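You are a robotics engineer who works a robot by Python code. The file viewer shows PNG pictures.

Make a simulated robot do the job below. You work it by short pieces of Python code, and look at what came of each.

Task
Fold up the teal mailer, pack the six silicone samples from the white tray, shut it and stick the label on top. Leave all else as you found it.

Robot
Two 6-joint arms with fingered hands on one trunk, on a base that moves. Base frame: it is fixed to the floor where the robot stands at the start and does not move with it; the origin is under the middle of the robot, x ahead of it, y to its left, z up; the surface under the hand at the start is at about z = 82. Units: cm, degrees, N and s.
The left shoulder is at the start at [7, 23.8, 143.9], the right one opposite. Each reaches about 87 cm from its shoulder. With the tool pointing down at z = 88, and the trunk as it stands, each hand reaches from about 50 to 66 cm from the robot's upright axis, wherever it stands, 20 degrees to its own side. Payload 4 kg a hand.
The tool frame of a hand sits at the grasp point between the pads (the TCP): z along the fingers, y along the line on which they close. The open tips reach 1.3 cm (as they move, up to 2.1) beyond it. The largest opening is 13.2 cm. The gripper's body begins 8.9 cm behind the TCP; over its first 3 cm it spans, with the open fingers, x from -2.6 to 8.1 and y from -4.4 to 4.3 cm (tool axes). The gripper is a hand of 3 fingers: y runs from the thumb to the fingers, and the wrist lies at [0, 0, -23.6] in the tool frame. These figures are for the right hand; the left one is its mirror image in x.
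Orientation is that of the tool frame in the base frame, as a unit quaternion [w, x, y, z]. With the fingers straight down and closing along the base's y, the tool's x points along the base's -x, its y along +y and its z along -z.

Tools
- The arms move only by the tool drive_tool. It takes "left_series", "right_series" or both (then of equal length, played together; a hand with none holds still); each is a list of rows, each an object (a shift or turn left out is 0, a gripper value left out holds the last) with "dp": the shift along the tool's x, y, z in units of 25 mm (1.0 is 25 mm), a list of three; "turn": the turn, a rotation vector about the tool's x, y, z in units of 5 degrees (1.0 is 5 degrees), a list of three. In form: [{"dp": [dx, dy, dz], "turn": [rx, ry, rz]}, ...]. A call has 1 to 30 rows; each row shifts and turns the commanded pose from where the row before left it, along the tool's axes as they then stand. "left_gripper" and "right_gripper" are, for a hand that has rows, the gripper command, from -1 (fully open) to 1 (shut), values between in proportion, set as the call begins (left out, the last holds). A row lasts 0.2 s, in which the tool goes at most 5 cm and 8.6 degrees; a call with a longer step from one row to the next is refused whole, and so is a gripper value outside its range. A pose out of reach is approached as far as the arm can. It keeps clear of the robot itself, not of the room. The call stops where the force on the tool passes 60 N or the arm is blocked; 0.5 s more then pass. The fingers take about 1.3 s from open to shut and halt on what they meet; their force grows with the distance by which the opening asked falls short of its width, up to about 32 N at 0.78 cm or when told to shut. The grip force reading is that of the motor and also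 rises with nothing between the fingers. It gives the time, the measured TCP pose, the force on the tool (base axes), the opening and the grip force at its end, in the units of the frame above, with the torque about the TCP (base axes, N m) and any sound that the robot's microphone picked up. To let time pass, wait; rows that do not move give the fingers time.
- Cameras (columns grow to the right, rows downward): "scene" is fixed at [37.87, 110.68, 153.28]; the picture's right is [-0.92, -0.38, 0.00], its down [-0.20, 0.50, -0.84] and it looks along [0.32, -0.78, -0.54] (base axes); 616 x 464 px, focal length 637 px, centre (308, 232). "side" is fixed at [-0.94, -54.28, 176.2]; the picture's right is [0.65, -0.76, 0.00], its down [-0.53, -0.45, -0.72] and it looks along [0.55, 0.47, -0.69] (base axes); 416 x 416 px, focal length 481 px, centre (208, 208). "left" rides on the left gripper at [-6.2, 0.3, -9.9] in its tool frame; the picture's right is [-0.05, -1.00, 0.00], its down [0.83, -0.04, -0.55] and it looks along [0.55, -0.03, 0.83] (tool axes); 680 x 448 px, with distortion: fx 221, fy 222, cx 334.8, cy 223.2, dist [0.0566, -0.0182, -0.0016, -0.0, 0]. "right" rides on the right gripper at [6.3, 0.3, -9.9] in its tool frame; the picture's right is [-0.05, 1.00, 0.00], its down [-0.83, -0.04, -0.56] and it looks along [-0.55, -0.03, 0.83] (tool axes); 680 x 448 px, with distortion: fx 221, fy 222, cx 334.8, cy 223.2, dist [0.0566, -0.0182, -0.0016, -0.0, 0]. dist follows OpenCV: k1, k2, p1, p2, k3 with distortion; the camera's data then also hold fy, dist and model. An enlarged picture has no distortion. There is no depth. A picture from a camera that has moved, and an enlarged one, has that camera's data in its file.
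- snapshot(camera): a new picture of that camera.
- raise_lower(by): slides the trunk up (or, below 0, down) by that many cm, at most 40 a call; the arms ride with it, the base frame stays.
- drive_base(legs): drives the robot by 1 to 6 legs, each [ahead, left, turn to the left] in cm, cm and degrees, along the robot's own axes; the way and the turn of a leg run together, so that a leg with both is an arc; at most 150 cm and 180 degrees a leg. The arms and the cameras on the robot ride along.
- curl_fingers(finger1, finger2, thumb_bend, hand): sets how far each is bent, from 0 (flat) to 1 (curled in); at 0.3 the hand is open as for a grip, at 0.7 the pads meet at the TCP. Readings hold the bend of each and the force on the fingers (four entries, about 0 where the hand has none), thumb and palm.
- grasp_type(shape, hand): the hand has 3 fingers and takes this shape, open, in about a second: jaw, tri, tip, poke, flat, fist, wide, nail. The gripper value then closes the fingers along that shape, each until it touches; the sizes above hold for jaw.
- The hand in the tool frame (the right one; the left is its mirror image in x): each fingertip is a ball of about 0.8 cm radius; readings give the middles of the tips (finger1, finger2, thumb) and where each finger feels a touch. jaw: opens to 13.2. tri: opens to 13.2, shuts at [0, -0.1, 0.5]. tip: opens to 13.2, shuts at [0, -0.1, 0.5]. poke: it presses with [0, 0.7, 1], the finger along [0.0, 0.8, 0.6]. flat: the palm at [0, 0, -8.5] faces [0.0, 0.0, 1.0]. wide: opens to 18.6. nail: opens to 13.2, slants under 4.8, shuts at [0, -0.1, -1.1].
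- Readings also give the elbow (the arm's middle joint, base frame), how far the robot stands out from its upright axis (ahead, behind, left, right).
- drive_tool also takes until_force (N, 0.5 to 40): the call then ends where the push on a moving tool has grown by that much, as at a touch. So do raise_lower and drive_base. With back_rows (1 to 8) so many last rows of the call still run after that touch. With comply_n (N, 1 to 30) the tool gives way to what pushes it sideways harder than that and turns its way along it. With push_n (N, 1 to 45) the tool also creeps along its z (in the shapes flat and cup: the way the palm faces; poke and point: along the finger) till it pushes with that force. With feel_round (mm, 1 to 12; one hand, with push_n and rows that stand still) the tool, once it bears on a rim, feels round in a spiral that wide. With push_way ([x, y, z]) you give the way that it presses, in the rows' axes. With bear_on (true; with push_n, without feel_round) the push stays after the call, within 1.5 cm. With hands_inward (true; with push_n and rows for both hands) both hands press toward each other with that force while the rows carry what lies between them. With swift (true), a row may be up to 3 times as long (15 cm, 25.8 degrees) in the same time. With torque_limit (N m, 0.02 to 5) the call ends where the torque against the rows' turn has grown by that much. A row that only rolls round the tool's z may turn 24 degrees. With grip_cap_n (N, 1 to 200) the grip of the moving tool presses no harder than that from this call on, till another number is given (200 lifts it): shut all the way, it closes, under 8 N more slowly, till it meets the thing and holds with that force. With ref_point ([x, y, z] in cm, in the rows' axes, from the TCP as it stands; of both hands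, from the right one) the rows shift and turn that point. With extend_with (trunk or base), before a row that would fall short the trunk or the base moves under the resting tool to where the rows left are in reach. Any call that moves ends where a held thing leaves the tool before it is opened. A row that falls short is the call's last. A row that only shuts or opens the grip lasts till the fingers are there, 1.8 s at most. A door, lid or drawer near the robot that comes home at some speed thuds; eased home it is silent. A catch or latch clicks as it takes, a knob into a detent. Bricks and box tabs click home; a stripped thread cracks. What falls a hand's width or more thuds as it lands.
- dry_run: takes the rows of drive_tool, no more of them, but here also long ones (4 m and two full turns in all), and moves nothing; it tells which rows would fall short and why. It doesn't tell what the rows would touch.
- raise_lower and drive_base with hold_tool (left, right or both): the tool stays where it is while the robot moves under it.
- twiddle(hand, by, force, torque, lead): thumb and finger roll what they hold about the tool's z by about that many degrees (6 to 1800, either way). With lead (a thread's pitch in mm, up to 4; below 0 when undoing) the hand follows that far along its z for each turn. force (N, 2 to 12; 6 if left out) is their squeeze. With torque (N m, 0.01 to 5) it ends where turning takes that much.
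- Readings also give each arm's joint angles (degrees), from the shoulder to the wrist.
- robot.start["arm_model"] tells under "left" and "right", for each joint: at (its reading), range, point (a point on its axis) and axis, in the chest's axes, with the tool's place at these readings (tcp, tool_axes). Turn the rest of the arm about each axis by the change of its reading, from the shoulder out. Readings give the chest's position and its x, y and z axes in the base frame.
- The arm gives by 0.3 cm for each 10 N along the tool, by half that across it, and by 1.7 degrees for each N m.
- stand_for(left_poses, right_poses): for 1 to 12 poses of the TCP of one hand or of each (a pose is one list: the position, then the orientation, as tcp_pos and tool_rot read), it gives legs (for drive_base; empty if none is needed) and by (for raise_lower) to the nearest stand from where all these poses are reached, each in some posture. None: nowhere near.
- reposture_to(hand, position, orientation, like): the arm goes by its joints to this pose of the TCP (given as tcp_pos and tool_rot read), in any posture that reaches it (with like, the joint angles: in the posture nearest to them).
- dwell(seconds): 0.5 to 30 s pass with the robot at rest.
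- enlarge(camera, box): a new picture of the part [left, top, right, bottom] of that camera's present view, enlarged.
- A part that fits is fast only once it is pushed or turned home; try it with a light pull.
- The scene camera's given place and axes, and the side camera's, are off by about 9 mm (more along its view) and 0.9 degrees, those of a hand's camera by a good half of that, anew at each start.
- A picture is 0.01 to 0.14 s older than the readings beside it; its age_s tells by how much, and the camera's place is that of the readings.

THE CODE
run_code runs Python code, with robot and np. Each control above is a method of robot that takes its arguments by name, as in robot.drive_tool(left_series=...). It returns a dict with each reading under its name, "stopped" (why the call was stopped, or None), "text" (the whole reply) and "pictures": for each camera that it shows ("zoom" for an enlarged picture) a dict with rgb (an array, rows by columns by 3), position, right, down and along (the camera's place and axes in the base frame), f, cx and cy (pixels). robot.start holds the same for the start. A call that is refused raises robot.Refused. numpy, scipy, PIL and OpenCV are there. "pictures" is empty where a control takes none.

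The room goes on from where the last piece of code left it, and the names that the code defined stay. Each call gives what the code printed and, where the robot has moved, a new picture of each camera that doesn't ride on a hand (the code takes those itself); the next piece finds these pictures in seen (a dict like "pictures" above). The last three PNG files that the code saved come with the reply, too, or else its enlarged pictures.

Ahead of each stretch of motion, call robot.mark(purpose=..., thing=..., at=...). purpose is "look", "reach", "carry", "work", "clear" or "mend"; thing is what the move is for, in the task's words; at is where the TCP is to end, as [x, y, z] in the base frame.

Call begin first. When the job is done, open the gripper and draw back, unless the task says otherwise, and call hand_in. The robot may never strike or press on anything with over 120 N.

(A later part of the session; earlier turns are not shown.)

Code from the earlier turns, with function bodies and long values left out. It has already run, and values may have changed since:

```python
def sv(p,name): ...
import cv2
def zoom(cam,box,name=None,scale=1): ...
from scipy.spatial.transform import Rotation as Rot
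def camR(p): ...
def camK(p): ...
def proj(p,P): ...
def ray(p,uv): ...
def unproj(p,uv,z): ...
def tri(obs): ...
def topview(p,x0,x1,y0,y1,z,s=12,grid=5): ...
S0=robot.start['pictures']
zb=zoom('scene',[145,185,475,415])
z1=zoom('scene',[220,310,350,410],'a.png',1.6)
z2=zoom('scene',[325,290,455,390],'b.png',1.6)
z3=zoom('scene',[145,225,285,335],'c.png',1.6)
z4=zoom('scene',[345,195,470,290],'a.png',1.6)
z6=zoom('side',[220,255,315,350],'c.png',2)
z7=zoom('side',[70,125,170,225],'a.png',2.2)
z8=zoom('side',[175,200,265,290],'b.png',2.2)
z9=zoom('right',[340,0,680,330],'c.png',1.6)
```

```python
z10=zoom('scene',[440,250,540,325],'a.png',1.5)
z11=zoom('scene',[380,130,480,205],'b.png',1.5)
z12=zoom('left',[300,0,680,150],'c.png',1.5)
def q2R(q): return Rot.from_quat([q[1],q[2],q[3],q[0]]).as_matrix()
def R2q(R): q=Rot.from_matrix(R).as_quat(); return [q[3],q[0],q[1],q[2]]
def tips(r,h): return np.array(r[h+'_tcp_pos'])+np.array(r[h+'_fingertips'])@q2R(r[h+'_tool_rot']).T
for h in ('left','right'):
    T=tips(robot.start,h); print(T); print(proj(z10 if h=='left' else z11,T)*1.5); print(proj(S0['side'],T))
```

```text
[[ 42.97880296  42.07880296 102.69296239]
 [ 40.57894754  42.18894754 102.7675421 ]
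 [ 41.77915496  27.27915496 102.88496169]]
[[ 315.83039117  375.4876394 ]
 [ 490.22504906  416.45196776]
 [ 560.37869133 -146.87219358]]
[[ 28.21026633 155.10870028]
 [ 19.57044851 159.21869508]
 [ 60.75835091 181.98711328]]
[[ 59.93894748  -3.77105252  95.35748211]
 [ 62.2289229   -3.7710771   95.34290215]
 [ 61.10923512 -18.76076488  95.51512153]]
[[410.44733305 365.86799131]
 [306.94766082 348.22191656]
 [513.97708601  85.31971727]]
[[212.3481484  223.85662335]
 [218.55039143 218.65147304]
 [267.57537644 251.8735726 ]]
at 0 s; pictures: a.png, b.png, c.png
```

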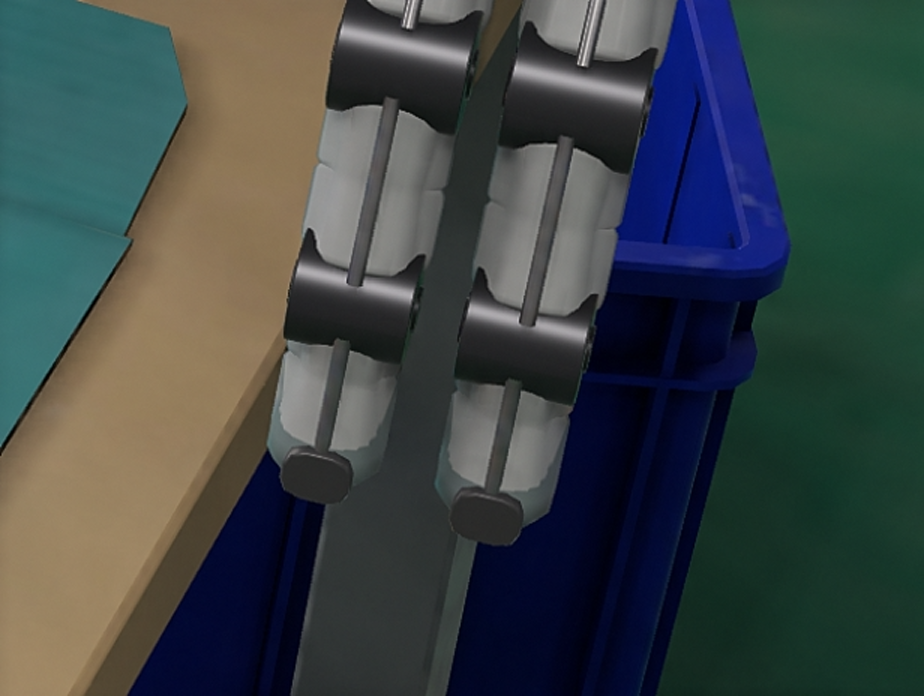

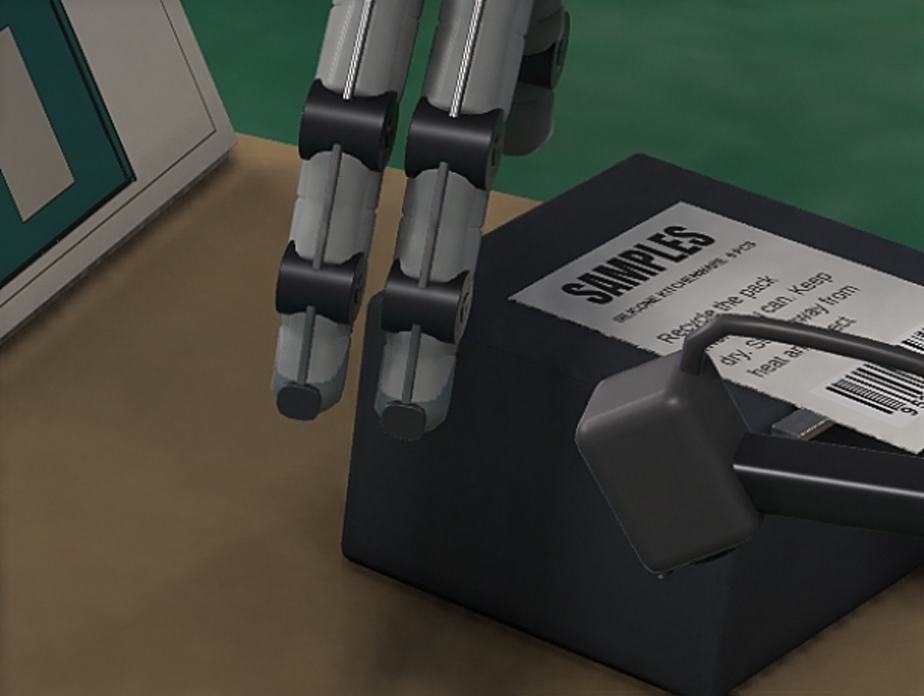

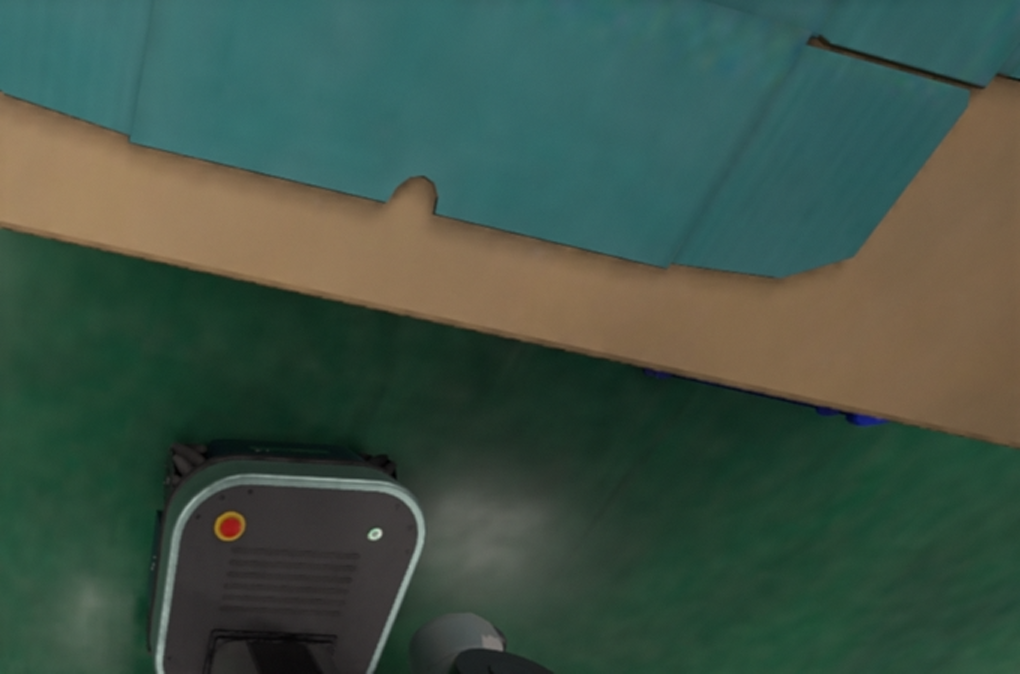

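```python
from scipy.optimize import least_squares
z13=zoom('side',[0,135,80,215],'a.png',2)
ZZ={'z1':(z1,1.6,'scene'),'z2':(z2,1.6,'scene'),'z3':(z3,1.6,'scene'),'z4':(z4,1.6,'scene'),'z6':(z6,2,'side'),'z7':(z7,2.2,'side'),'z8':(z8,2.2,'side'),'z9':(z9,1.6,'right'),'z10':(z10,1.5,'scene'),'z11':(z11,1.5,'scene'),'z12':(z12,1.5,'left'),'z13':(z13,2,'side')}
OBS={'A':[('z1',71,404),('z7',494,196)],'B':[('z1',693,674),('z7',122,381)],'C':[('z1',908,439),('z7',234,506)],'D':[('z1',250,177),('z7',646,292)],
'E':[('z2',139.5,296.5),('z7',482.5,575.3)],'F':[('z1',589,24.3),('z7',700,457),('z9',1001,481.5)],'G':[('z2',372,680),('z7',87,584)],'H':[('z2',476,626),('z7',95,642)],
'I':[('z2',597,486),('z7',171,738),('z12',130,142)],'J':[('z2',782,191),('z12',386,202)],'K':[('z2',817,138),('z12',435,213)],'L':[('z4',857,630),('z12',667,267)],
'M':[('z4',905,516),('z12',782,278)],'N':[('z4',890,452),('z12',853,257)],'O':[('z4',761,241),('z8',330,762),('z9',378,191)],'P':[('z4',251,99),('z8',767,446),('z9',330,488)],
'Q':[('z4',684,390),('z9',566,187),('z12',985,86)],'R':[('z4',106,220),('z8',570,265)],'S':[('z4',417.7,502.2),('z9',701,300)],'T':[('z8',712,162),('z9',435,573)],
'U':[('z1',53,89),('z7',779,227)],'V':[('z6',461,158),('z11',509,299)],'W':[('z6',635,375),('z11',682,201)],'X':[('z4',575,542),('z9',743,203),('z12',812,42)],'Y':[('z2',290,372),('z7',370,625)]}
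TL=tips(robot.start,'left');TR=tips(robot.start,'right')
for k,(z,s,c) in ZZ.items():
    if k in('z8','z13','z9','z12'): print(k,proj(z,TL)*s,proj(z,TR)*s)
sv(zoom('right',[130,130,560,300])['rgb'],'b.png')
```

```text
z8 [[-1492.75086533  -456.4425259 ]
 [-1580.60768608  -414.64869591]
 [-1161.77499376  -183.12056898]] [[379.71557293 242.6432744 ]
 [442.7851151  189.71299653]
 [941.31175185 527.54281046]]
z9 [[-16000. -16000.]
 [-16000. -16000.]
 [-16000. -16000.]] [[579.91341052 414.41122581]
 [553.36371583 493.55704511]
 [-18.53688138 486.80926904]]
z12 [[-279.22487156  546.58629201]
 [-252.83086776  649.08914173]
 [ 434.6134568   634.97750922]] [[2495.04644426 -467.43755719]
 [2876.43368101 -775.70810435]
 [3542.01502887 -526.43051288]]
z13 [[293.41666004 209.1392761 ]
 [203.5639911  251.88253881]
 [631.91132853 488.67030283]] [[2208.42002051  924.10624666]
 [2272.92231691  869.97354878]
 [2782.77401046 1215.47786103]]
at 0 s; pictures: a.png, b.png
```

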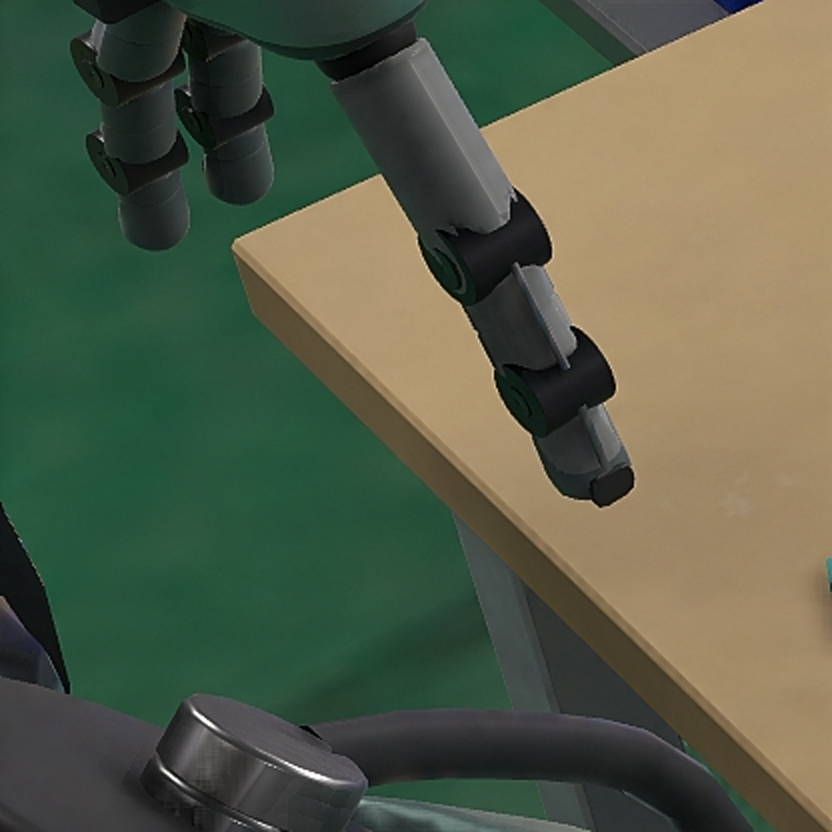

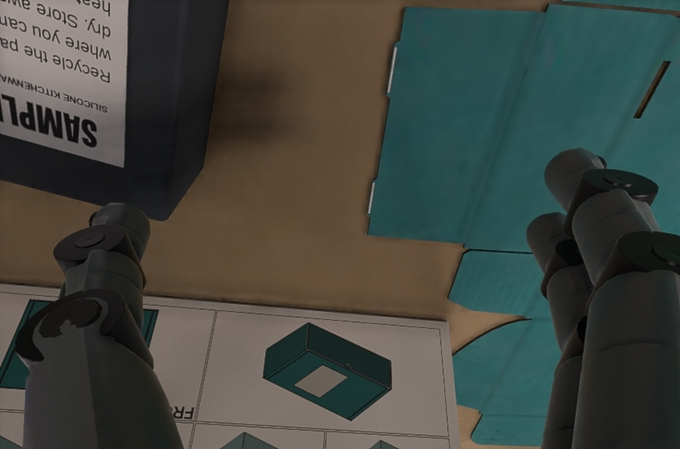

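```python
KN=[(TL[0],'z10',326,443),(TL[1],'z10',497,483),(TR[0],'z11',412,394),(TR[1],'z11',308,377),(TR[2],'z11',524,125),
(TR[0],'z8',352,221),(TR[1],'z8',420,171),(TR[2],'z8',905,514),(TL[0],'z13',238,172),(TL[1],'z13',153,216),(TL[2],'z13',582,463),
(TR[0],'z9',603,418),(TR[1],'z9',568,492),(TL[2],'z12',457,658)]
cams=['scene','side','right','left']
def adj(p,d):
    q=dict(p); R=camR(p); R2=Rot.from_rotvec(np.radians(d[3:])).as_matrix()@R   # camera-frame corrections
    q['position']=np.array(p['position'])+R.T@d[:3]; q['right'],q['down'],q['along']=R2; return q
def dp(u,v,s): return np.array([(u+.5)/s-.5,(v+.5)/s-.5])
names=list(OBS)
X0=np.array([tri([(ZZ[k][0],dp(u,v,ZZ[k][1])) for k,u,v in OBS[n]])[0] for n in names])
def res(x):
    D=dict(zip(cams,x[:24].reshape(4,6))); X=x[24:].reshape(-1,3); r=[]
    Z={k:adj(z,D[c]) for k,(z,s,c) in ZZ.items()}
    for n,P in zip(names,X):
        for k,u,v in OBS[n]: r+=list((proj(Z[k],P)-dp(u,v,ZZ[k][1]))*ZZ[k][1]/2.0)
    for P,k,u,v in KN: r+=list((proj(Z[k],P)-dp(u,v,ZZ[k][1]))*ZZ[k][1]/6)
    for c in cams:
        s=1 if c in('scene','side') else .55
        r+=list(D[c][:3]/(np.array([.5,.5,.9])*s))+list(D[c][3:]/(.6*s))
    ix=[names.index(n) for n in 'EFS']; zz=X[ix,2]; r+=list((zz-zz.mean())/0.03)
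    return np.array(r)
sol=least_squares(res,np.r_[np.zeros(24),X0.ravel()],loss='soft_l1')
CD=dict(zip(cams,sol.x[:24].reshape(4,6))); PX=dict(zip(names,sol.x[24:].reshape(-1,3)))
np.set_printoptions(precision=2,suppress=True,linewidth=150)
print(CD); 
for n in names: print(n,PX[n])
print(np.round(sol.fun,1))
```

```text
{'scene': array([-0.17, -0.86,  0.59,  0.09, -0.12,  0.33]), 'side': array([ 0.06, -0.44,  1.18,  0.49, -0.31,  0.18]), 'right': array([-0.54,  0.01, -0.07,  0.29, -0.18, -0.15]), 'left': array([-0.42, -0.4 , -0.02, -0.07,  0.22,  0.11])}
A [77.61 46.91 82.17]
B [62.63 48.75 82.16]
C [60.92 41.01 82.17]
D [77.36 39.02 82.13]
E [63.81 32.37 82.23]
F [72.39 31.29 82.23]
G [55.39 41.58 82.2 ]
H [53.86 39.26 82.19]
I [52.65 34.16 82.11]
J [51.25 23.16 82.3 ]
K [50.95 20.94 82.3 ]
L [49.61 10.02 82.42]
M [49.51  4.43 82.17]
N [50.38  2.07 82.38]
O [55.64 -6.89 82.24]
P [70.63 -8.77 82.2 ]
Q [55.91  1.01 82.17]
R [72.35 -1.01 82.19]
S [60.85  8.7  82.23]
T [77.88 -1.51 82.15]
U [82.86 38.11 82.16]
V [ 61.27 -21.35  89.52]
W [ 58.49 -28.48  89.56]
X [56.82  8.72 82.16]
Y [59.91 33.35 82.17]
[-0.1 -0.1 -0.2  0.2  0.   0.   0.1 -0.1  0.1  0.1  0.1 -0.1 -0.1 -0.1 -0.1  0.1 -0.   0.   0.   0.1  0.1  0.1  0.2  0.1  0.3  0.6  0.   0.   0.
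 -0.   0.2  0.1  0.2 -0.2  0.3  0.1  0.2 -0.1 -0.1 -0.2  0.   0.  -0.  -0.1 -0.3 -0.1  0.   0.5 -0.1 -0.   0.   0.2  0.1 -0.  -0.  -0.2 -0.1  0.
  0.   0.1  0.2 -0.   0.   0.1  0.2  0.3  0.5  0.6  0.1 -0.4 -0.4  0.6 -0.2  0.   0.1  0.2  0.1  0.5  0.2  0.2  0.2 -0.2  0.2  0.1 -0.   0.3 -0.
 -0.1 -0.2 -0.3 -0.1 -0.1 -0.2  0.3 -0.2  0.2 -0.2 -0.2 -0.1  0.2 -0.2 -0.2  0.2 -0.2 -0.2 -1.  -0.3 -1.  -0.4 -0.3 -0.5  0.5 -0.5 -0.4  0.2  0.1
  0.4  1.   0.4  0.7 -0.8 -1.6 -0.2  0.2 -0.9 -0.4  2.  -0.2  0.5 -0.  -0.5 -0.1  0.2 -0.9 -0.8 -1.1  0.3 -0.3  0.  -0.4 -0.3 -1.7  0.7  0.2 -0.2
  0.5  0.1 -0.9  1.3  0.8 -0.5  0.3 -1.9  0.  -0.1  0.9 -0.5 -0.4 -1.5 -1.5 -0.  -0.2  0.7  0.3  0.1 -0.1  0. ]
at 0 s; pictures: none, as the robot has not moved
```

```python
def cal(p,cam): return adj(p,CD[cam])
def Z(cam,box,name=None,scale=1):
    return cal(zoom(cam,box,name,scale),cam)
def snap(cam,name=None):
    p=robot.snapshot(camera=cam)['pictures'][cam]
    if name: sv(p,name)
    return cal(p,cam)
vv=(PX['A']+PX['B']-PX['O']-PX['P'])[:2]; th0=np.degrees(np.arctan2(-vv[0],vv[1])); c0=(PX['A']+PX['B']+PX['O']+PX['P'])[:2]/4
print(th0,c0)
class Fr:
    def __init__(s,c,th): s.c=np.array([c[0],c[1],82.0]); s.th=th; s.R=Rot.from_euler('z',th,degrees=True).as_matrix()
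    def w(s,p): return np.asarray(p,float)@s.R.T+s.c
    def l(s,p): return (np.asarray(p,float)-s.c)@s.R
    def d(s,v): return np.asarray(v,float)@s.R.T
B0=Fr(c0,th0)
for n in names: print(n,B0.l(PX[n]))
def topB(p,F,u0,u1,v0,v1,h,s=14,grid=5):
    us=u1-np.arange(int((u1-u0)*s))/s; vs=v1-np.arange(int((v1-v0)*s))/s
    X,Y=np.meshgrid(us,vs,indexing='ij'); uv=proj(p,F.w(np.stack([X,Y,np.full_like(X,h)],-1))).astype(np.float32)
    im=cv2.remap(p['rgb'],uv[...,0],uv[...,1],cv2.INTER_CUBIC)
    for x in range(int(np.ceil(u0/grid))*grid,int(u1)+1,grid):
        r=int((u1-x)*s); cv2.putText(im,str(x),(2,r+4),0,0.4,(255,255,0),1)
        for y in range(int(np.ceil(v0/grid))*grid,int(v1)+1,grid): cv2.circle(im,(int((v1-y)*s),r),1,(255,255,0),-1)
    for y in range(int(np.ceil(v0/grid))*grid,int(v1)+1,grid): cv2.putText(im,str(y),(int((v1-y)*s)-8,12),0,0.4,(255,255,0),1)
    return im
sv(topB(cal(zb,'scene'),B0,-22,44,-32,32,0.2,16),'a.png')
sv(topB(cal(S0['scene'],'scene'),B0,-25,48,-66,50,0.0,9),'b.png')
sv(topB(cal(S0['side'],'side'),B0,-25,48,-66,50,0.0,9),'c.png')
for nm,(z,s),pts in [('z3',(z3,1.6),[(690,452),(683,468),(246,287),(232,277),(239,268),(163,434),(338,505),(97,210),(91,195),(112,160),(566,655),(584,581),(733,719),(908,558)]),('z1',(z1,1.6),[(133,430),(135,443),(246,492),(261,487),(485,583),(487,596),(606,649),(622,643),(889,434),(262,182),(857,118),(848,129),(656,42),(648,52)]),('z2',(z2,1.6),[(78,267),(211,315),(202,327),(67,277),(149,575),(158,595),(588,484),(756,152)])]:
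    for u,v in pts: print(nm,(u,v),B0.l(unproj(cal(z,'scene'),[dp(u,v,s)],82.2)[0])[:2])
```

```text
-7.155616389598948 [66.63 20.  ]
A [ 7.54 28.07  0.17]
B [-7.54 28.03  0.16]
C [-8.28 20.13  0.17]
D [ 8.27 20.21  0.13]
E [-4.34 11.92  0.23]
F [ 4.31 11.92  0.23]
G [-13.83  20.01   0.2 ]
H [-15.07  17.52   0.19]
I [-15.64  12.31   0.11]
J [-15.66   1.23   0.3 ]
K [-15.67  -1.02   0.3 ]
L [-15.65 -12.02   0.42]
M [-15.05 -17.58   0.17]
N [-13.88 -19.81   0.38]
O [ -7.55 -28.05   0.24]
P [  7.55 -28.05   0.2 ]
Q [ -8.27 -20.17   0.17]
R [  8.3  -20.13   0.19]
S [ -4.32 -11.93   0.23]
T [ 13.85 -19.94   0.15]
U [13.85 20.    0.16]
V [ -0.17 -41.7    7.52]
W [ -2.04 -49.12   7.56]
X [ -8.32 -12.42   0.16]
Y [-8.33 12.42  0.17]
z3 (690, 452) [15.79 11.62]
z3 (683, 468) [15.56 12.28]
z3 (246, 287) [30.95 11.66]
z3 (232, 277) [31.61 11.48]
z3 (239, 268) [31.72 11.04]
z3 (163, 434) [28.53 18.09]
z3 (338, 505) [22.54 18.15]
z3 (97, 210) [37.15 10.84]
z3 (91, 195) [37.81 10.34]
z3 (112, 160) [38.5   8.63]
z3 (566, 655) [13.79 20.04]
z3 (584, 581) [15.09 17.44]
z3 (733, 719) [ 8.79 19.93]
z3 (908, 558) [ 8.35 12.46]
z1 (133, 430) [ 5.93 28.07]
z1 (135, 443) [ 5.68 28.36]
z1 (246, 492) [ 2.88 28.37]
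z1 (261, 487) [ 2.69 28.09]
z1 (485, 583) [-2.72 28.05]
z1 (487, 596) [-2.94 28.33]
z1 (606, 649) [-5.74 28.35]
z1 (622, 643) [-5.93 28.06]
z1 (889, 434) [-7.88 20.22]
z1 (262, 182) [ 7.89 20.27]
z1 (857, 118) [-2.64 11.68]
z1 (848, 129) [-2.64 12.11]
z1 (656, 42) [ 2.65 11.66]
z1 (648, 52) [ 2.64 12.06]
z2 (78, 267) [-2.66 11.69]
z2 (211, 315) [-6.01 11.63]
z2 (202, 327) [-6.01 12.09]
z2 (67, 277) [-2.6  12.12]
z2 (149, 575) [-8.5  19.61]
z2 (158, 595) [-8.93 20.04]
z2 (588, 484) [-15.46  12.43]
z2 (756, 152) [-14.59   0.06]
at 0 s; pictures: a.png, b.png, c.png
```

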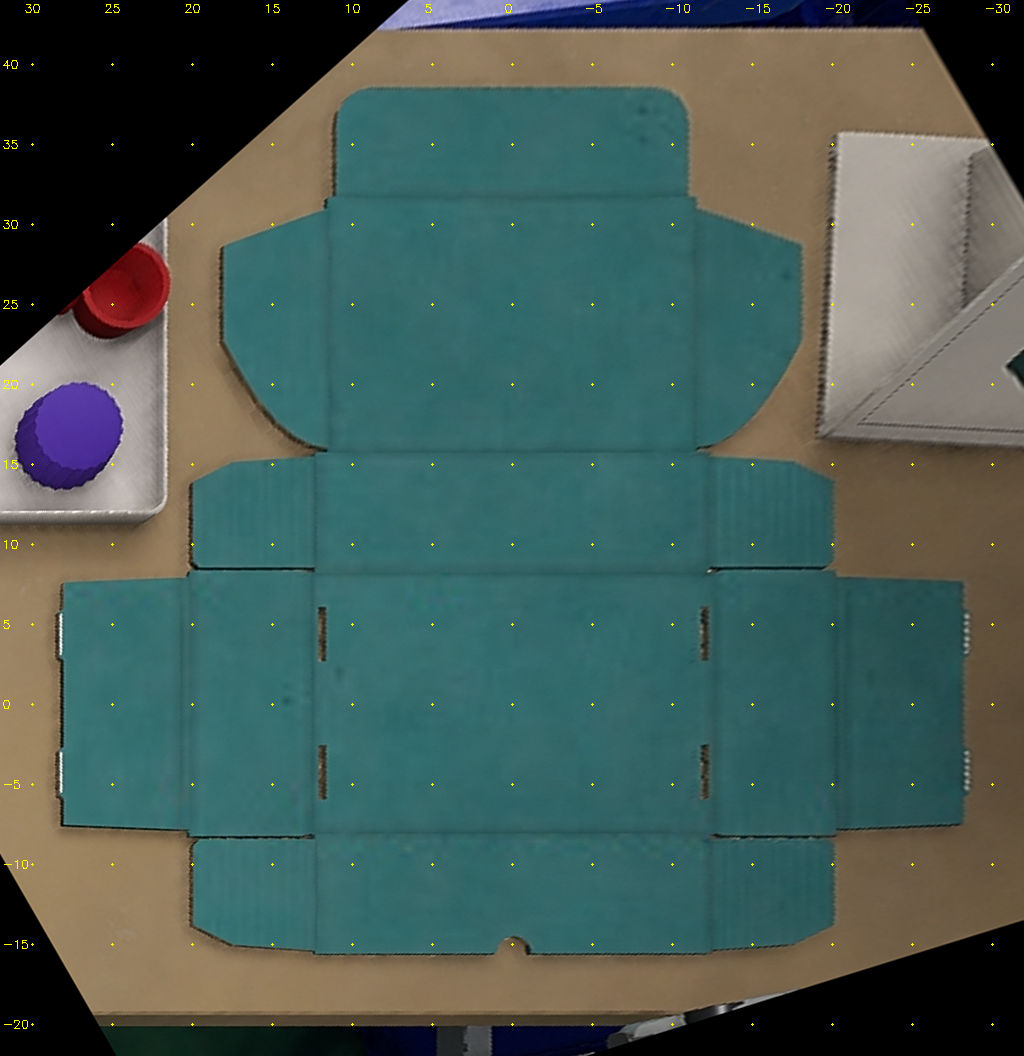

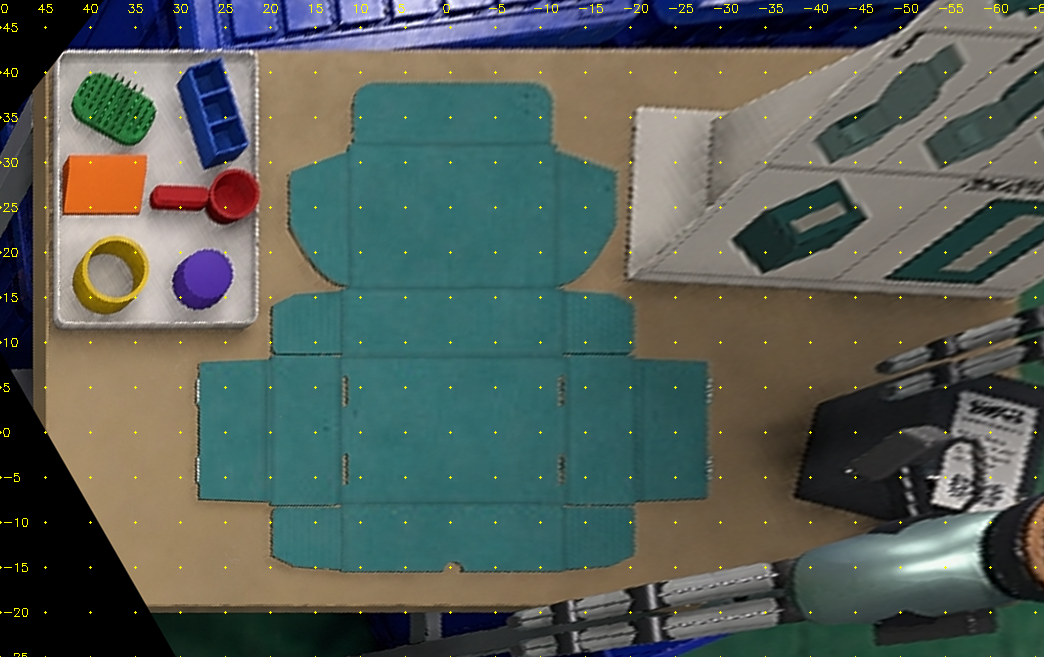

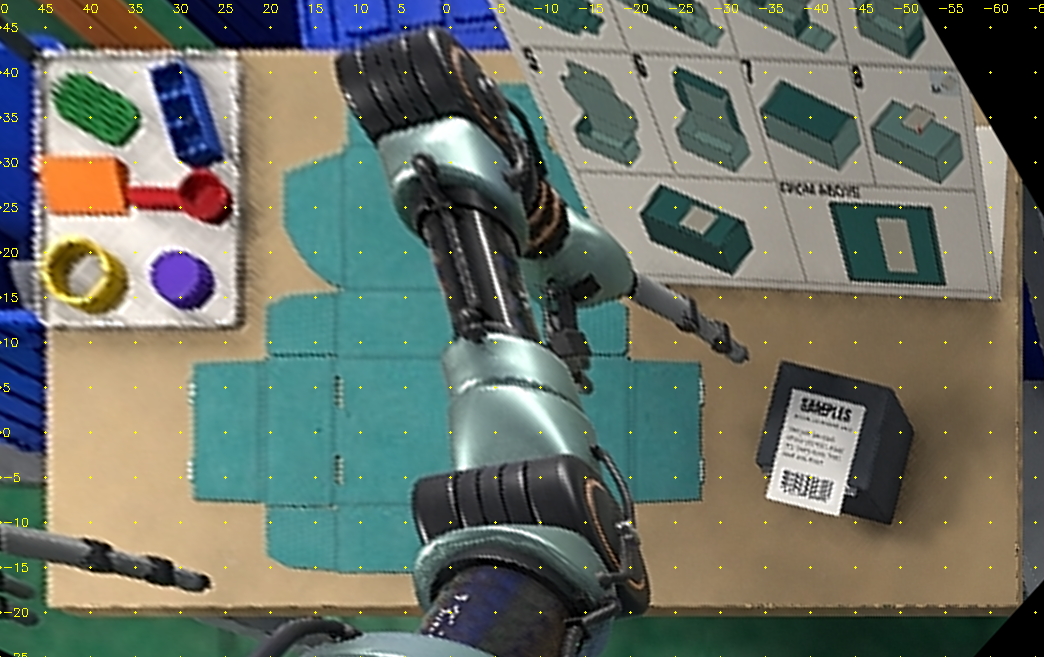

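```python
h1=Z('side',[0,50,110,190],'a.png',2.2)
h2=Z('scene',[440,120,600,320],'b.png',2)
h3=Z('side',[225,180,295,260],'c.png',2.2)
```

```text
at 0 s; pictures: a.png, b.png, c.png
```

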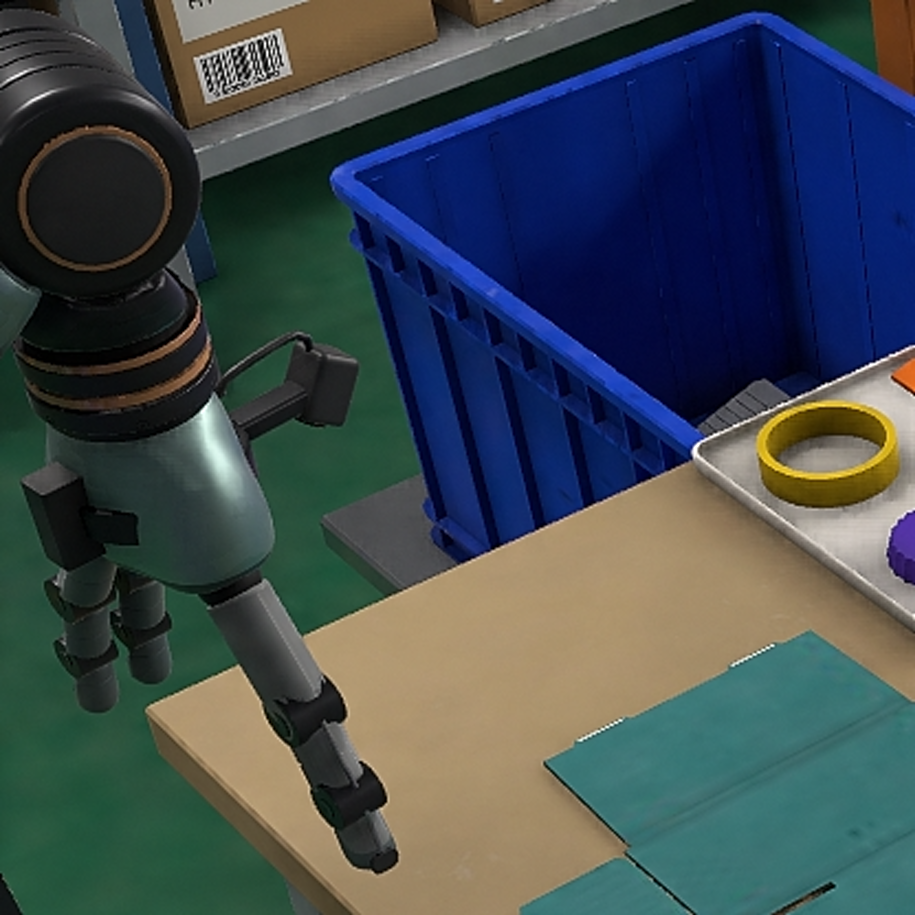

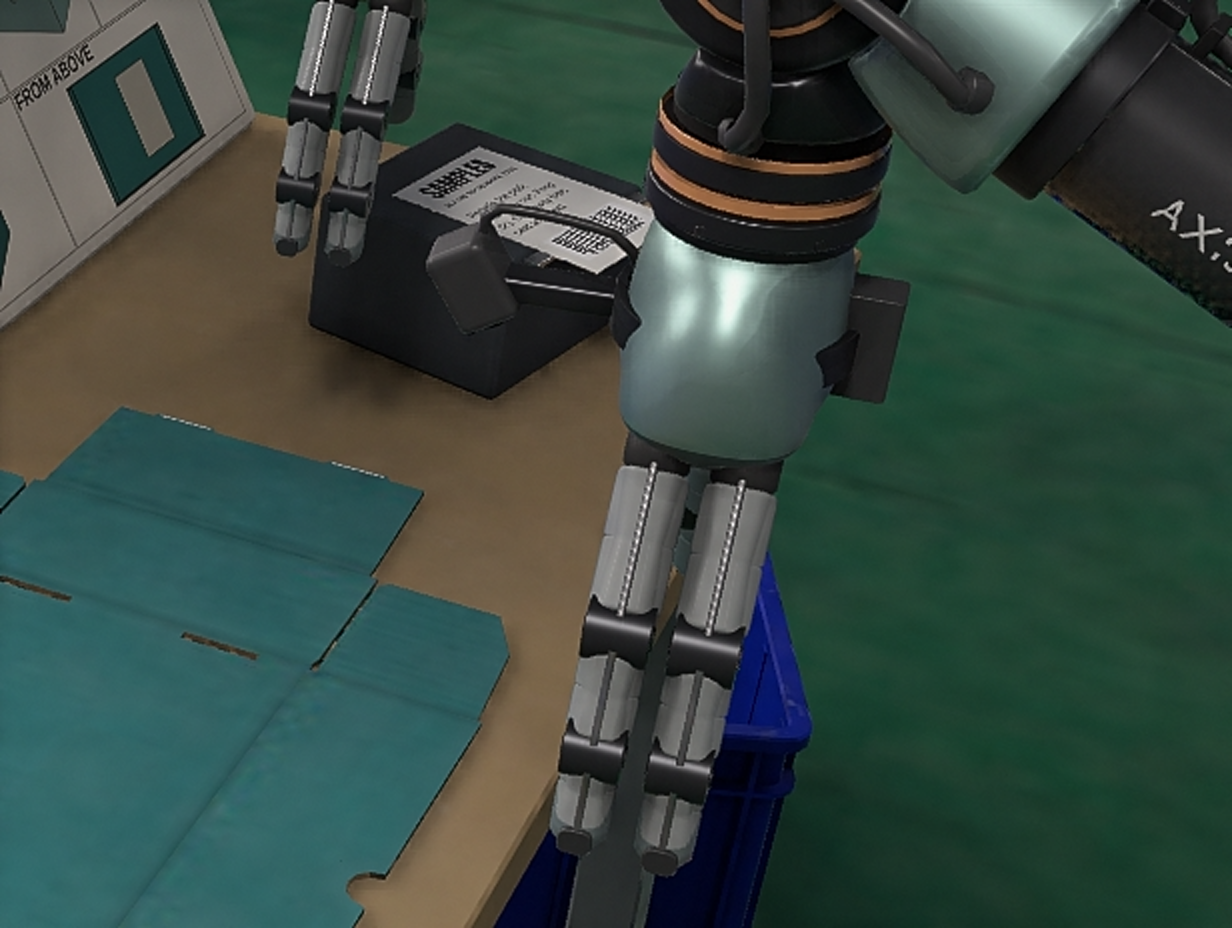

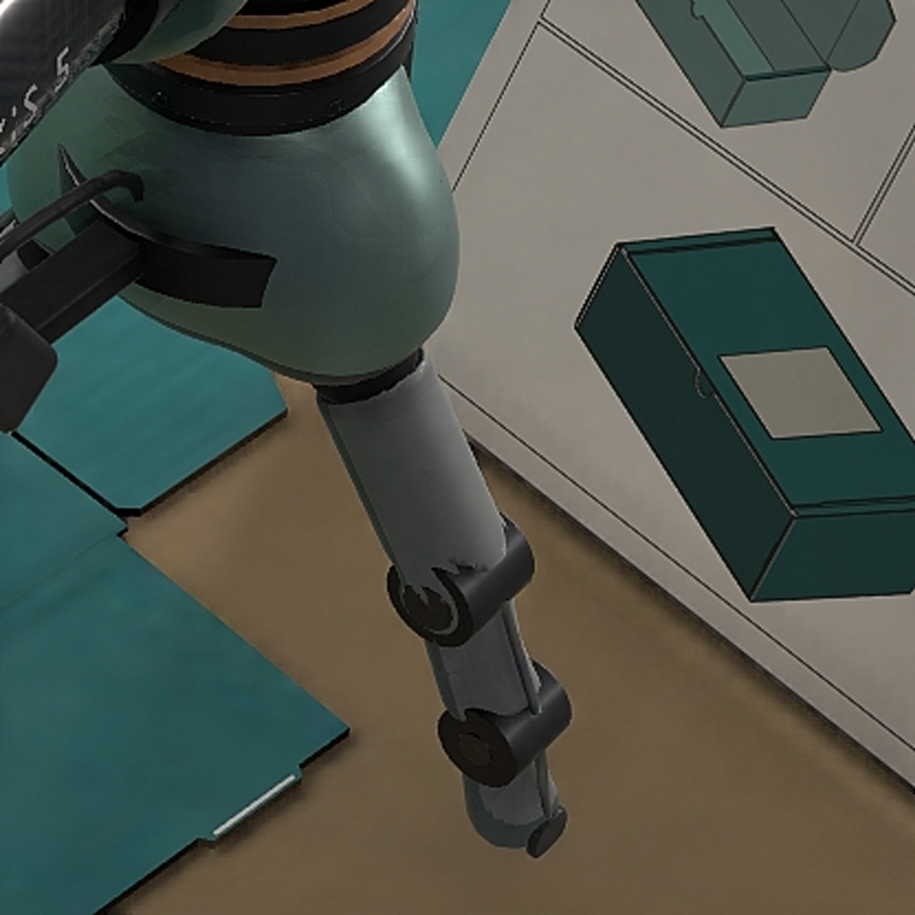

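```python
def toolpt(p,uv,r,h,xt):
    R=q2R(r[h+'_tool_rot']); t=np.array(r[h+'_tcp_pos']); o=(np.array(p['position'])-t)@R; v=ray(p,[uv])[0]@R
    return o+v*(xt-o[0])/v[0]
st=robot.start
for nm,uv,xt in [('j1',(370,372),0),('j2',(428,604),.95),('j3',(476,746),.9),('ball',(509,806),0),('nailtip',(550,851),0),('nailtop',(545,815),0),('j2c',(460,583),0),('j3c',(505,724),0)]:
    print(nm,toolpt(h3,dp(*uv,2.2),st,'right',xt))
print()
for nm,uv,xt in [('j1',(660,445),-1.2),('j2',(619,630),-1.2),('j3',(594,756),-1.2),('ball',(579,826),-1.2)]:
    print(nm,toolpt(h2,dp(*uv,2),st,'left',xt))
# arm model
AM=st['arm_model']
def fk(h,q,upto=False):
    m=AM[h]; R=np.eye(3); t=np.zeros(3); pts=[]
    for i in range(7):
        p=np.array(m['point'][i]); pts.append(R@p+t)
        if i==2: continue
        a=np.array(m['axis'][i]); a=a/np.linalg.norm(a); Ri=Rot.from_rotvec(a*np.radians(q[i]-m['at'][i])).as_matrix()
        t=R@(p-Ri@p)+t; R=R@Ri
    P=R@np.array(m['tcp'])+t; Q=R@np.array(m['tool_axes']).T
    return (P,Q,np.array(pts)) if upto else (P,Q)
for h in('left','right'):
    P,Q,pts=fk(h,st[h+'_joint angles'],True); print(P+st['chest position'],st[h+'_tcp_pos']); print(np.linalg.norm(pts[3]-pts[1]),np.linalg.norm(pts[5]-pts[3]),np.linalg.norm(P-pts[5]))
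import inspect
print([m for m in dir(robot) if not m.startswith('_')])
```

```text
j1 [ 0.   -3.36 -8.58]
j2 [ 0.95 -5.73 -4.76]
j3 [ 0.9  -7.1  -1.76]
ball [ 0.   -7.46  0.48]
nailtip [ 0.   -8.48  1.03]
nailtop [ 0.   -8.26  0.14]
j2c [ 0.   -5.79 -4.6 ]
j3c [ 0.   -7.14 -1.64]

j1 [-1.2   2.44 -8.93]
j2 [-1.2   5.05 -4.47]
j3 [-1.2   5.71 -0.63]
ball [-1.2   6.52  1.26]
[ 41.59  34.55 103.61] [41.79, 34.75, 103.3]
32.19316852998474 31.68771716181912 23.63022005829621
[ 60.96 -11.35  96.2 ] [61.07, -11.16, 95.89]
32.19298215450069 31.689110116884002 23.640230540688904
['Refused', 'start']
at 0 s; pictures: none, as the robot has not moved
```

```python
from scipy.spatial.transform import Slerp
ST=dict(robot.start)
def upd(r):
    for k,v in r.items():
        if k not in('pictures',): ST[k]=v
    return r
def pose(h): return np.array(ST[h+'_tcp_pos'],float),q2R(ST[h+'_tool_rot'])
def Rz(a): return Rot.from_euler('z',a,degrees=True).as_matrix()
def Ry(a): return Rot.from_euler('y',a,degrees=True).as_matrix()
def Rx(a): return Rot.from_euler('x',a,degrees=True).as_matrix()
RDOWN=np.array([[0,1,0],[1,0,0],[0,0,-1.]])  # tool y=+u, x=+v, z down
def ori(yaw,tilt=0,az=None,F=None):
    """tool y points along azimuth yaw (blank frame); fingers tilted from vertical by tilt toward azimuth az (default yaw)"""
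    F=F or B0; az=yaw if az is None else az
    return F.R@Rz(az)@Ry(-tilt)@Rz(yaw-az)@RDOWN
def _rod(a,t):
    K=np.array([[0,-a[2],a[1]],[a[2],0,-a[0]],[-a[1],a[0],0]]); return np.eye(3)+np.sin(t)*K+(1-np.cos(t))*K@K
_M={h:(np.array(AM[h]['point']),np.array([np.array(a)/max(np.linalg.norm(a),1e-9) for a in AM[h]['axis']]),np.array(AM[h]['at']),np.array(AM[h]['tcp']),np.array(AM[h]['tool_axes']).T,np.array(AM[h]['range'])) for h in AM}
def fkj(h,q):
    p0,a0,at,tcp,ta,rg=_M[h]; R=np.eye(3); t=np.zeros(3); P=[];A=[]
    for i in range(7):
        P.append(R@p0[i]+t); A.append(R@a0[i])
        if i==2: continue
        Ri=_rod(a0[i],np.radians(q[i]-at[i])); t=R@(p0[i]-Ri@p0[i])+t; R=R@Ri
    return R@tcp+t,R@ta,np.array(P),np.array(A)
IDX=[0,1,3,4,5,6]
def ik(h,P,R,q0,chest=None,n=60):
    c,hd=chest if chest is not None else (np.array(ST['chest position']),ST['robot x, y, heading'][2])
    Pl=Rz(hd).T@(P-c); Rl=Rz(hd).T@R; q=np.array(q0,float); rg=_M[h][5]
    for it in range(n):
        p,r,pts,ax=fkj(h,q); e=np.r_[Pl-p,20*Rot.from_matrix(Rl@r.T).as_rotvec()]
        if np.linalg.norm(e)<0.01: break
        J=np.array([np.r_[np.cross(ax[i],p-pts[i]),20*ax[i]] for i in IDX]).T
        d=np.linalg.solve(J.T@J+0.5*np.eye(6),J.T@e); d*=min(1,0.3/np.abs(d).max())
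        q[IDX]+=np.degrees(d); q=np.clip(q,rg[:,0],rg[:,1])
    return q,np.linalg.norm(e)
def stand(u,v,z,hd=0): 
    c=B0.w([u,v,0]); c[2]=z; return c,B0.th+hd
def ikall(h,P,R,chest=None):
    out=[]
    for q0 in ([20,0,0,70,0,-70,0],[20,0,0,70,0,-70,120],[20,0,0,70,0,-70,-120],[10,20,0,80,90,-50,-90],[10,20,0,80,-90,-50,90],[0,0,0,60,0,40,0]):
        q,e=ik(h,P,R,q0,chest)
        if e<.1 and not any(np.abs(q-o).max()<3 for o in out): out.append(q)
    return out
TH=np.array([0,-7.5,.45])
def at_tip(p,R,tip,F=None): return (F or B0).w(p)-R@np.array(tip)
tests=[('right','frontnail',[-16.5,-6,1],ori(0,65),TH),('right','front up',[-6,-6,6],ori(0,40),[0,-1,.45]),('left','hold',[0,7,1],ori(90),[0,0,.5]),('left','hold0',[0,7,1],ori(0),[0,0,.5]),
('right','hold tilt',[1,-5,1],ori(90,30,20),[0,0,.5]),('left','lidnail',[20,17,1],ori(-45,65),TH),('left','backpush',[8,10,5],ori(-90,55),[0,0,.5]),('left','ears',[0,15,4],ori(0,60,-90),[0,0,.5]),
('left','wingnail',[0,29,1],ori(-90,65),TH),('right','wingnail',[0,-29,1],ori(90,55),TH),('left','pinch',[0,12,3],ori(-90),[0,0,.5]),('right','pinch',[0,-12,3],ori(90),[0,0,.5]),('right','ears',[0,-15,4],ori(0,60,90),[0,0,.5])]
for D,z in[(50,143.8),(50,135),(56,135),(45,140)]:
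    print(D,z)
    for h,n,p,R,tip in tests:
        print('  ',h,n,[list(np.round(q[IDX]).astype(int).tolist()) for q in ikall(h,at_tip(p,R,tip),R,stand(-D,0,z))])
```

```text
50 143.8
   right frontnail []
   right front up []
   left hold [[21, -18, 55, -17, -78, 101], [21, -18, 55, 163, 78, -79]]
   left hold0 [[21, -18, 55, -17, -78, 11]]
   right hold tilt [[0, -20, 76, -11, -48, -90]]
   left lidnail []
   left backpush []
   left ears []
   left wingnail []
   right wingnail [[31, 20, 29, 69, -89, -122], [31, 20, 29, -111, 89, 58]]
   left pinch [[18, -14, 65, -13, -84, -84]]
   right pinch [[18, -14, 65, -14, -84, -84]]
   right ears []
50 135
   right frontnail []
   right front up []
   left hold [[18, -23, 75, -21, -94, 96], [18, -23, 75, 159, 94, -84]]
   left hold0 [[18, -23, 75, -21, -94, 6]]
   right hold tilt []
   left lidnail [[34, 6, 42, 74, -48, -86], [34, 6, 41, -106, 48, 93]]
   left backpush [[37, 6, 38, 60, -86, -104], [37, 6, 38, -120, 86, 76]]
   left ears [[19, 14, 59, 73, -91, -13], [19, 14, 59, -107, 91, 167]]
   left wingnail [[25, 25, 47, 85, -99, -110], [25, 25, 47, -95, 99, 70]]
   right wingnail [[21, 24, 61, 77, -96, -101], [20, 24, 61, -103, 96, 79]]
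   left pinch [[17, -17, 82, -17, -100, -88]]
   right pinch [[17, -18, 82, -17, -100, -88]]
   right ears [[19, 14, 59, 72, -91, -13], [19, 14, 59, -108, 91, 167]]
56 135
   right frontnail []
   right front up []
   left hold [[32, -19, 55, -16, -89, 100]]
   left hold0 [[32, -19, 55, -16, -89, 10]]
   right hold tilt [[9, -22, 82, -12, -62, -89]]
   left lidnail []
   left backpush []
   left ears [[37, 12, 31, 68, -88, -23], [37, 12, 31, -112, 88, 157]]
   left wingnail []
   right wingnail [[38, 20, 36, 68, -95, -111], [38, 20, 36, -112, 95, 69]]
   left pinch [[29, -14, 65, -12, -95, -84]]
   right pinch [[29, -14, 64, -12, -95, -84]]
   right ears [[37, 11, 32, 68, -88, -23], [37, 11, 32, -112, 88, 157]]
45 140
   right frontnail []
   right front up []
   left hold []
   left hold0 []
   right hold tilt []
   left lidnail [[25, 7, 47, 79, -47, -92], [25, 7, 47, -101, 47, 88]]
   left backpush [[27, 6, 45, 61, -84, -107], [27, 6, 45, -119, 84, 73]]
   left ears [[12, 14, 59, 74, -88, -19], [12, 14, 59, -106, 87, 161]]
   left wingnail [[17, 26, 48, 86, -97, -116], [17, 26, 48, -94, 97, 64]]
   right wingnail [[12, 25, 64, 79, -92, -106], [12, 25, 64, -101, 92, 74]]
   left pinch [[7, -18, 86, -18, -93, -89]]
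   right pinch [[7, -19, 86, -18, -93, -89]]
   right ears [[12, 14, 60, 73, -87, -18], [12, 14, 60, -107, 87, 162]]
at 0 s; pictures: none, as the robot has not moved
```

```python
def interp(way,n=None,vmax=3.5,wmax=7.5,smooth=0.0,ease=True):
    """way: list of (P,R); returns dense sampler and needed row count"""
    P=np.array([w[0] for w in way],float); Rs=Rot.from_matrix(np.array([w[1] for w in way]))
    seg=np.maximum(np.linalg.norm(np.diff(P,axis=0),axis=1)/vmax,np.degrees((Rs[1:]*Rs[:-1].inv()).magnitude())/wmax)+1e-6
    s=np.r_[0,np.cumsum(seg)]; L=s[-1]; N=400; t=np.linspace(0,L,N)
    Pd=np.stack([np.interp(t,s,P[:,i]) for i in range(3)],1); Q=Slerp(s,Rs)(np.clip(t,0,L)).as_quat()
    for i in range(1,N):
        if Q[i]@Q[i-1]<0: Q[i]*=-1
    if smooth>0 and len(way)>2:
        k=int(min(smooth/L*N,N/3))
        if k>0:
            w=np.bartlett(2*k+3)[1:-1]; w/=w.sum()
            def sm(A):
                E=np.r_[2*A[0]-A[k:0:-1],A,2*A[-1]-A[-2:-k-2:-1]]
                return np.stack([np.convolve(E[:,i],w,'valid') for i in range(A.shape[1])],1)
            Pd=sm(Pd);Q=sm(Q)
    def samp(n):
        if ease and n>=4:
            wt=np.ones(n); wt[0]=.5; wt[-1]=.4
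        else: wt=np.ones(n)
        f=np.cumsum(wt)/wt.sum()*(N-1)
        return [(np.array([np.interp(x,np.arange(N),Pd[:,i]) for i in range(3)]),Rot.from_quat([np.interp(x,np.arange(N),Q[:,i]) for i in range(4)]).as_matrix()) for x in f]
    need=int(np.ceil(L+(1.1 if ease and L>2.5 else 0)))
    return samp,max(need,1)
def torows(p0,seq):
    P,R=p0; rows=[]
    for P2,R2 in seq:
        rows.append({'dp':(R.T@(P2-P)/2.5).tolist(),'turn':(np.degrees(Rot.from_matrix(R.T@R2).as_rotvec())/5).tolist()}); P,R=P2,R2
    return rows
def plan(L=None,R=None,vmax=3.5,wmax=7.5,smooth=1.0,n=None,ease=True,start=None):
    S={}
    for h,w in(('left',L),('right',R)):
        if w is not None: S[h]=interp([(start or {}).get(h) or pose(h)]+list(w),vmax=vmax,wmax=wmax,smooth=smooth,ease=ease)
    n=max([n or 0]+[s[1] for s in S.values()])
    return {h:s[0](n) for h,s in S.items()}
def chk(pl,chest=None,q0=None,v=True):
    out={}
    for h,seq in pl.items():
        q=np.array((q0 or {}).get(h,ST[h+'_joint angles']),float); bad=[]; mx=0; qs=[]
        for i,(P,R) in enumerate(seq):
            q2,e=ik(h,P,R,q,chest); mx=max(mx,np.abs(q2-q).max()); q=q2; qs.append(q)
            if e>.15: bad.append((i,round(e,1)))
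        qs=np.array(qs); out[h]=q
        if v: print(h,'rows',len(seq),'bad',bad,'maxstep',round(mx),'end',q[IDX].round(),'min',qs.min(0)[IDX].round(),'max',qs.max(0)[IDX].round())
    return out
def show(r=None,F=None):
    F=F or BF
    if r is not None:
        t=r['text'].split('\n'); print('stopped:',r['stopped'],'|',[l for l in t if not l.startswith(('left_','right_','trunk','robot x','stands','chest'))])
    for h in('left','right'):
        P,R=pose(h); Rl=F.R.T@R
        print(h,'tcp',F.l(P),'z',Rl[:,2],'y',Rl[:,1],'F',np.array(ST[h+'_wrist_force'])@F.R,'w',ST[h+'_gripper_width'],'gf',ST[h+'_grasp_force'],'ff',ST[h+'_finger forces'])
        print('    tips',F.l(tips(ST,h)).round(2).tolist(),'q',np.array(ST[h+'_joint angles'])[IDX].round().tolist())
BF=B0
def run(pl,lg=None,rg=None,hold=0,quiet=False,**kw):
    n=len(next(iter(pl.values()))); rows={h:torows(pose(h),s)+[{'dp':[0,0,0]}]*hold for h,s in pl.items()}; n+=hold
    for i in range(0,n,30):
        a={h+'_series':rw[i:i+30] for h,rw in rows.items()}
        if i==0:
            if lg is not None: a['left_gripper']=lg
            if rg is not None: a['right_gripper']=rg
        r=upd(robot.drive_tool(**a,**kw))
        if r['stopped']: break
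    if not quiet: show(r)
    return r
def dry(pl):
    a={h+'_series':torows(pose(h),s)[:30] for h,s in pl.items()}; r=robot.dry_run(**a); print(r['text'][:600])
def mark(purpose,thing,P): robot.mark(purpose=purpose,thing=thing,at=[float(x) for x in P])
tests=[('left','frontnail',[-16.5,9,1],ori(0,20),[0,-2,-1]),('left','frontnail',[-16.5,9,1],ori(-10,40),[0,-2,-1]),('left','front up',[-5,9,6],ori(-10,20),[0,-2,-1]),
('right','hold',[0,-6,1],ori(90,15),[0,0,.5]),('right','hold2',[1,-6,1],ori(90,28,45),[0,0,.5]),('left','hold',[0,6,1],ori(-90,15),[0,0,.5]),('left','lidnail',[20,17,1],ori(-45,25),[0,-2,-1]),('left','backpush',[8,10,5],ori(-90,55),[0,0,.5]),('left','ears',[0,15,4],ori(0,60,-90),[0,0,.5]),
('left','wingnail',[0,29,1],ori(-90,25),[0,-2,-1]),('right','wingnail',[0,-29,1],ori(90,25),[0,-2,-1]),('left','pinch',[0,12,3],ori(-90),[0,0,.5]),('right','pinch',[0,-12,3],ori(90),[0,0,.5]),('right','ears',[0,-15,4],ori(0,60,90),[0,0,.5])]
for D,v,z in[(50,0,136),(47,0,138)]:
    print(D,z)
    for h,n,p,R,tip in tests:
        print('  ',h,n,[list(np.round(q[IDX]).astype(int).tolist()) for q in ikall(h,at_tip(p,R,tip),R,stand(-D,v,z))][:1])
print(unproj(cal(z12,'left'),[dp(300,470,1.5),dp(300,440,1.5)],20),unproj(cal(z12,'left'),[dp(300,470,1.5),dp(300,440,1.5)],10))
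```

```text
50 136
   left frontnail []
   left frontnail []
   left front up []
   right hold [[17, -16, 76, 0, -92, -85]]
   right hold2 [[3, -16, 90, 4, -73, -92]]
   left hold [[17, -16, 76, 0, -92, -86]]
   left lidnail []
   left backpush [[38, 6, 34, 60, -84, -107]]
   left ears [[20, 14, 56, 72, -90, -15]]
   left wingnail [[17, 17, 71, 41, -91, -95]]
   right wingnail [[17, 17, 71, 41, -92, -95]]
   left pinch [[17, -17, 81, -16, -98, -87]]
   right pinch [[17, -17, 80, -17, -98, -87]]
   right ears [[20, 13, 56, 72, -90, -15]]
47 138
   left frontnail []
   left frontnail []
   left front up []
   right hold [[11, -17, 80, -1, -90, -87]]
   right hold2 [[-2, -17, 92, 4, -71, -94]]
   left hold [[11, -16, 80, -1, -91, -87]]
   left lidnail []
   left backpush [[31, 6, 43, 61, -85, -106]]
   left ears [[15, 14, 60, 73, -89, -16]]
   left wingnail [[12, 18, 75, 42, -89, -95]]
   right wingnail [[12, 17, 75, 42, -89, -95]]
   left pinch [[11, -18, 85, -18, -96, -88]]
   right pinch [[11, -18, 85, -18, -96, -88]]
   right ears [[15, 14, 60, 73, -89, -16]]
[[23.03  0.62 20.  ]
 [27.64  1.8  20.  ]] [[20.32 -3.13 10.  ]
 [25.42 -1.82 10.  ]]
at 0 s; pictures: none, as the robot has not moved
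```

```python
cs,cd=cal(S0['scene'],'scene'),cal(S0['side'],'side')
X,e=tri([(cs,np.array([262,84.])),(cd,np.array([300,110.]))]); print('card top-left',B0.l(X),e)
def leg_to(u,v,hd=0,F=None):
    F=F or B0; x,y,h=ST['robot x, y, heading']; T=F.w([u,v,0]); d=Rz(h).T@np.array([T[0]-x,T[1]-y,0]); return [float(d[0]),float(d[1]),float(F.th+hd-h)]
lg=leg_to(-47,-3); print(lg)
assert B0.l(X)[0]>24
mark('reach','teal mailer',B0.w([13.6,-14.2,13.9]))
r=upd(robot.drive_base(legs=[lg])); show(r); print(ST['robot x, y, heading'],B0.l(ST['chest position']))
r=upd(robot.raise_lower(by=-7)); show(r); print(ST['chest position'])
```

```text
card top-left [ 31.5  -20.06  26.56] [array([0.4, 0.5]), array([ 0.2, -0.4])]
[19.170959258444423, 22.83632775045909, -7.155616389598948]
stopped: None | ['time: 2.2']
left tcp [-4.03 30.41 21.53] z [-0.  0. -1.] y [0.01 1.   0.  ] F [-0.33 -0.55 -0.9 ] w 13.17 gf 0.0 ff [0.1, 0.1, 0.0, 0.0, 0.0, 0.1]
    tips [[-2.8, 37.73, 20.95], [-5.2, 37.85, 21.03], [-4.08, 22.94, 21.09]] q [4.0, 30.0, 114.0, 33.0, -115.0, 103.0]
right tcp [ 15.28 -15.6   14.09] z [ 0.  0. -1.] y [0. 1. 0.] F [-0.1  -0.01  0.1 ] w 13.19 gf 0.0 ff [0.0, 0.0, 0.1, 0.0, 0.0, 0.0]
    tips [[14.18, -8.2, 13.57], [16.47, -8.21, 13.56], [15.3, -23.2, 13.7]] q [40.0, -13.0, 50.0, -10.0, -91.0, -82.0]
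[20.99, 22.03, -7.4] [-45.48  -4.13  61.85]
stopped: None | ['time: 3.6']
left tcp [-3.72 30.6  14.4 ] z [-0. -0. -1.] y [ 0.  1. -0.] F [1.1  0.04 0.2 ] w 13.17 gf 0.0 ff [0.0, 0.0, 0.1, 0.0, 0.1, 0.0]
    tips [[-2.51, 37.92, 13.79], [-4.91, 38.04, 13.87], [-3.75, 23.13, 13.99]] q [4.0, 30.0, 114.0, 33.0, -115.0, 103.0]
right tcp [ 15.46 -15.29   6.89] z [ 0. -0. -1.] y [ 0.01  1.   -0.  ] F [-0.2  -0.02  1.3 ] w 13.19 gf 0.0 ff [0.0, 0.0, 0.0, 0.1, 0.1, 0.0]
    tips [[14.37, -7.9, 6.36], [16.66, -7.91, 6.35], [15.46, -22.89, 6.52]] q [41.0, -13.0, 50.0, -10.0, -91.0, -82.0]
[21.31, 21.87, 136.94]
at 4 s; pictures: scene, side
```

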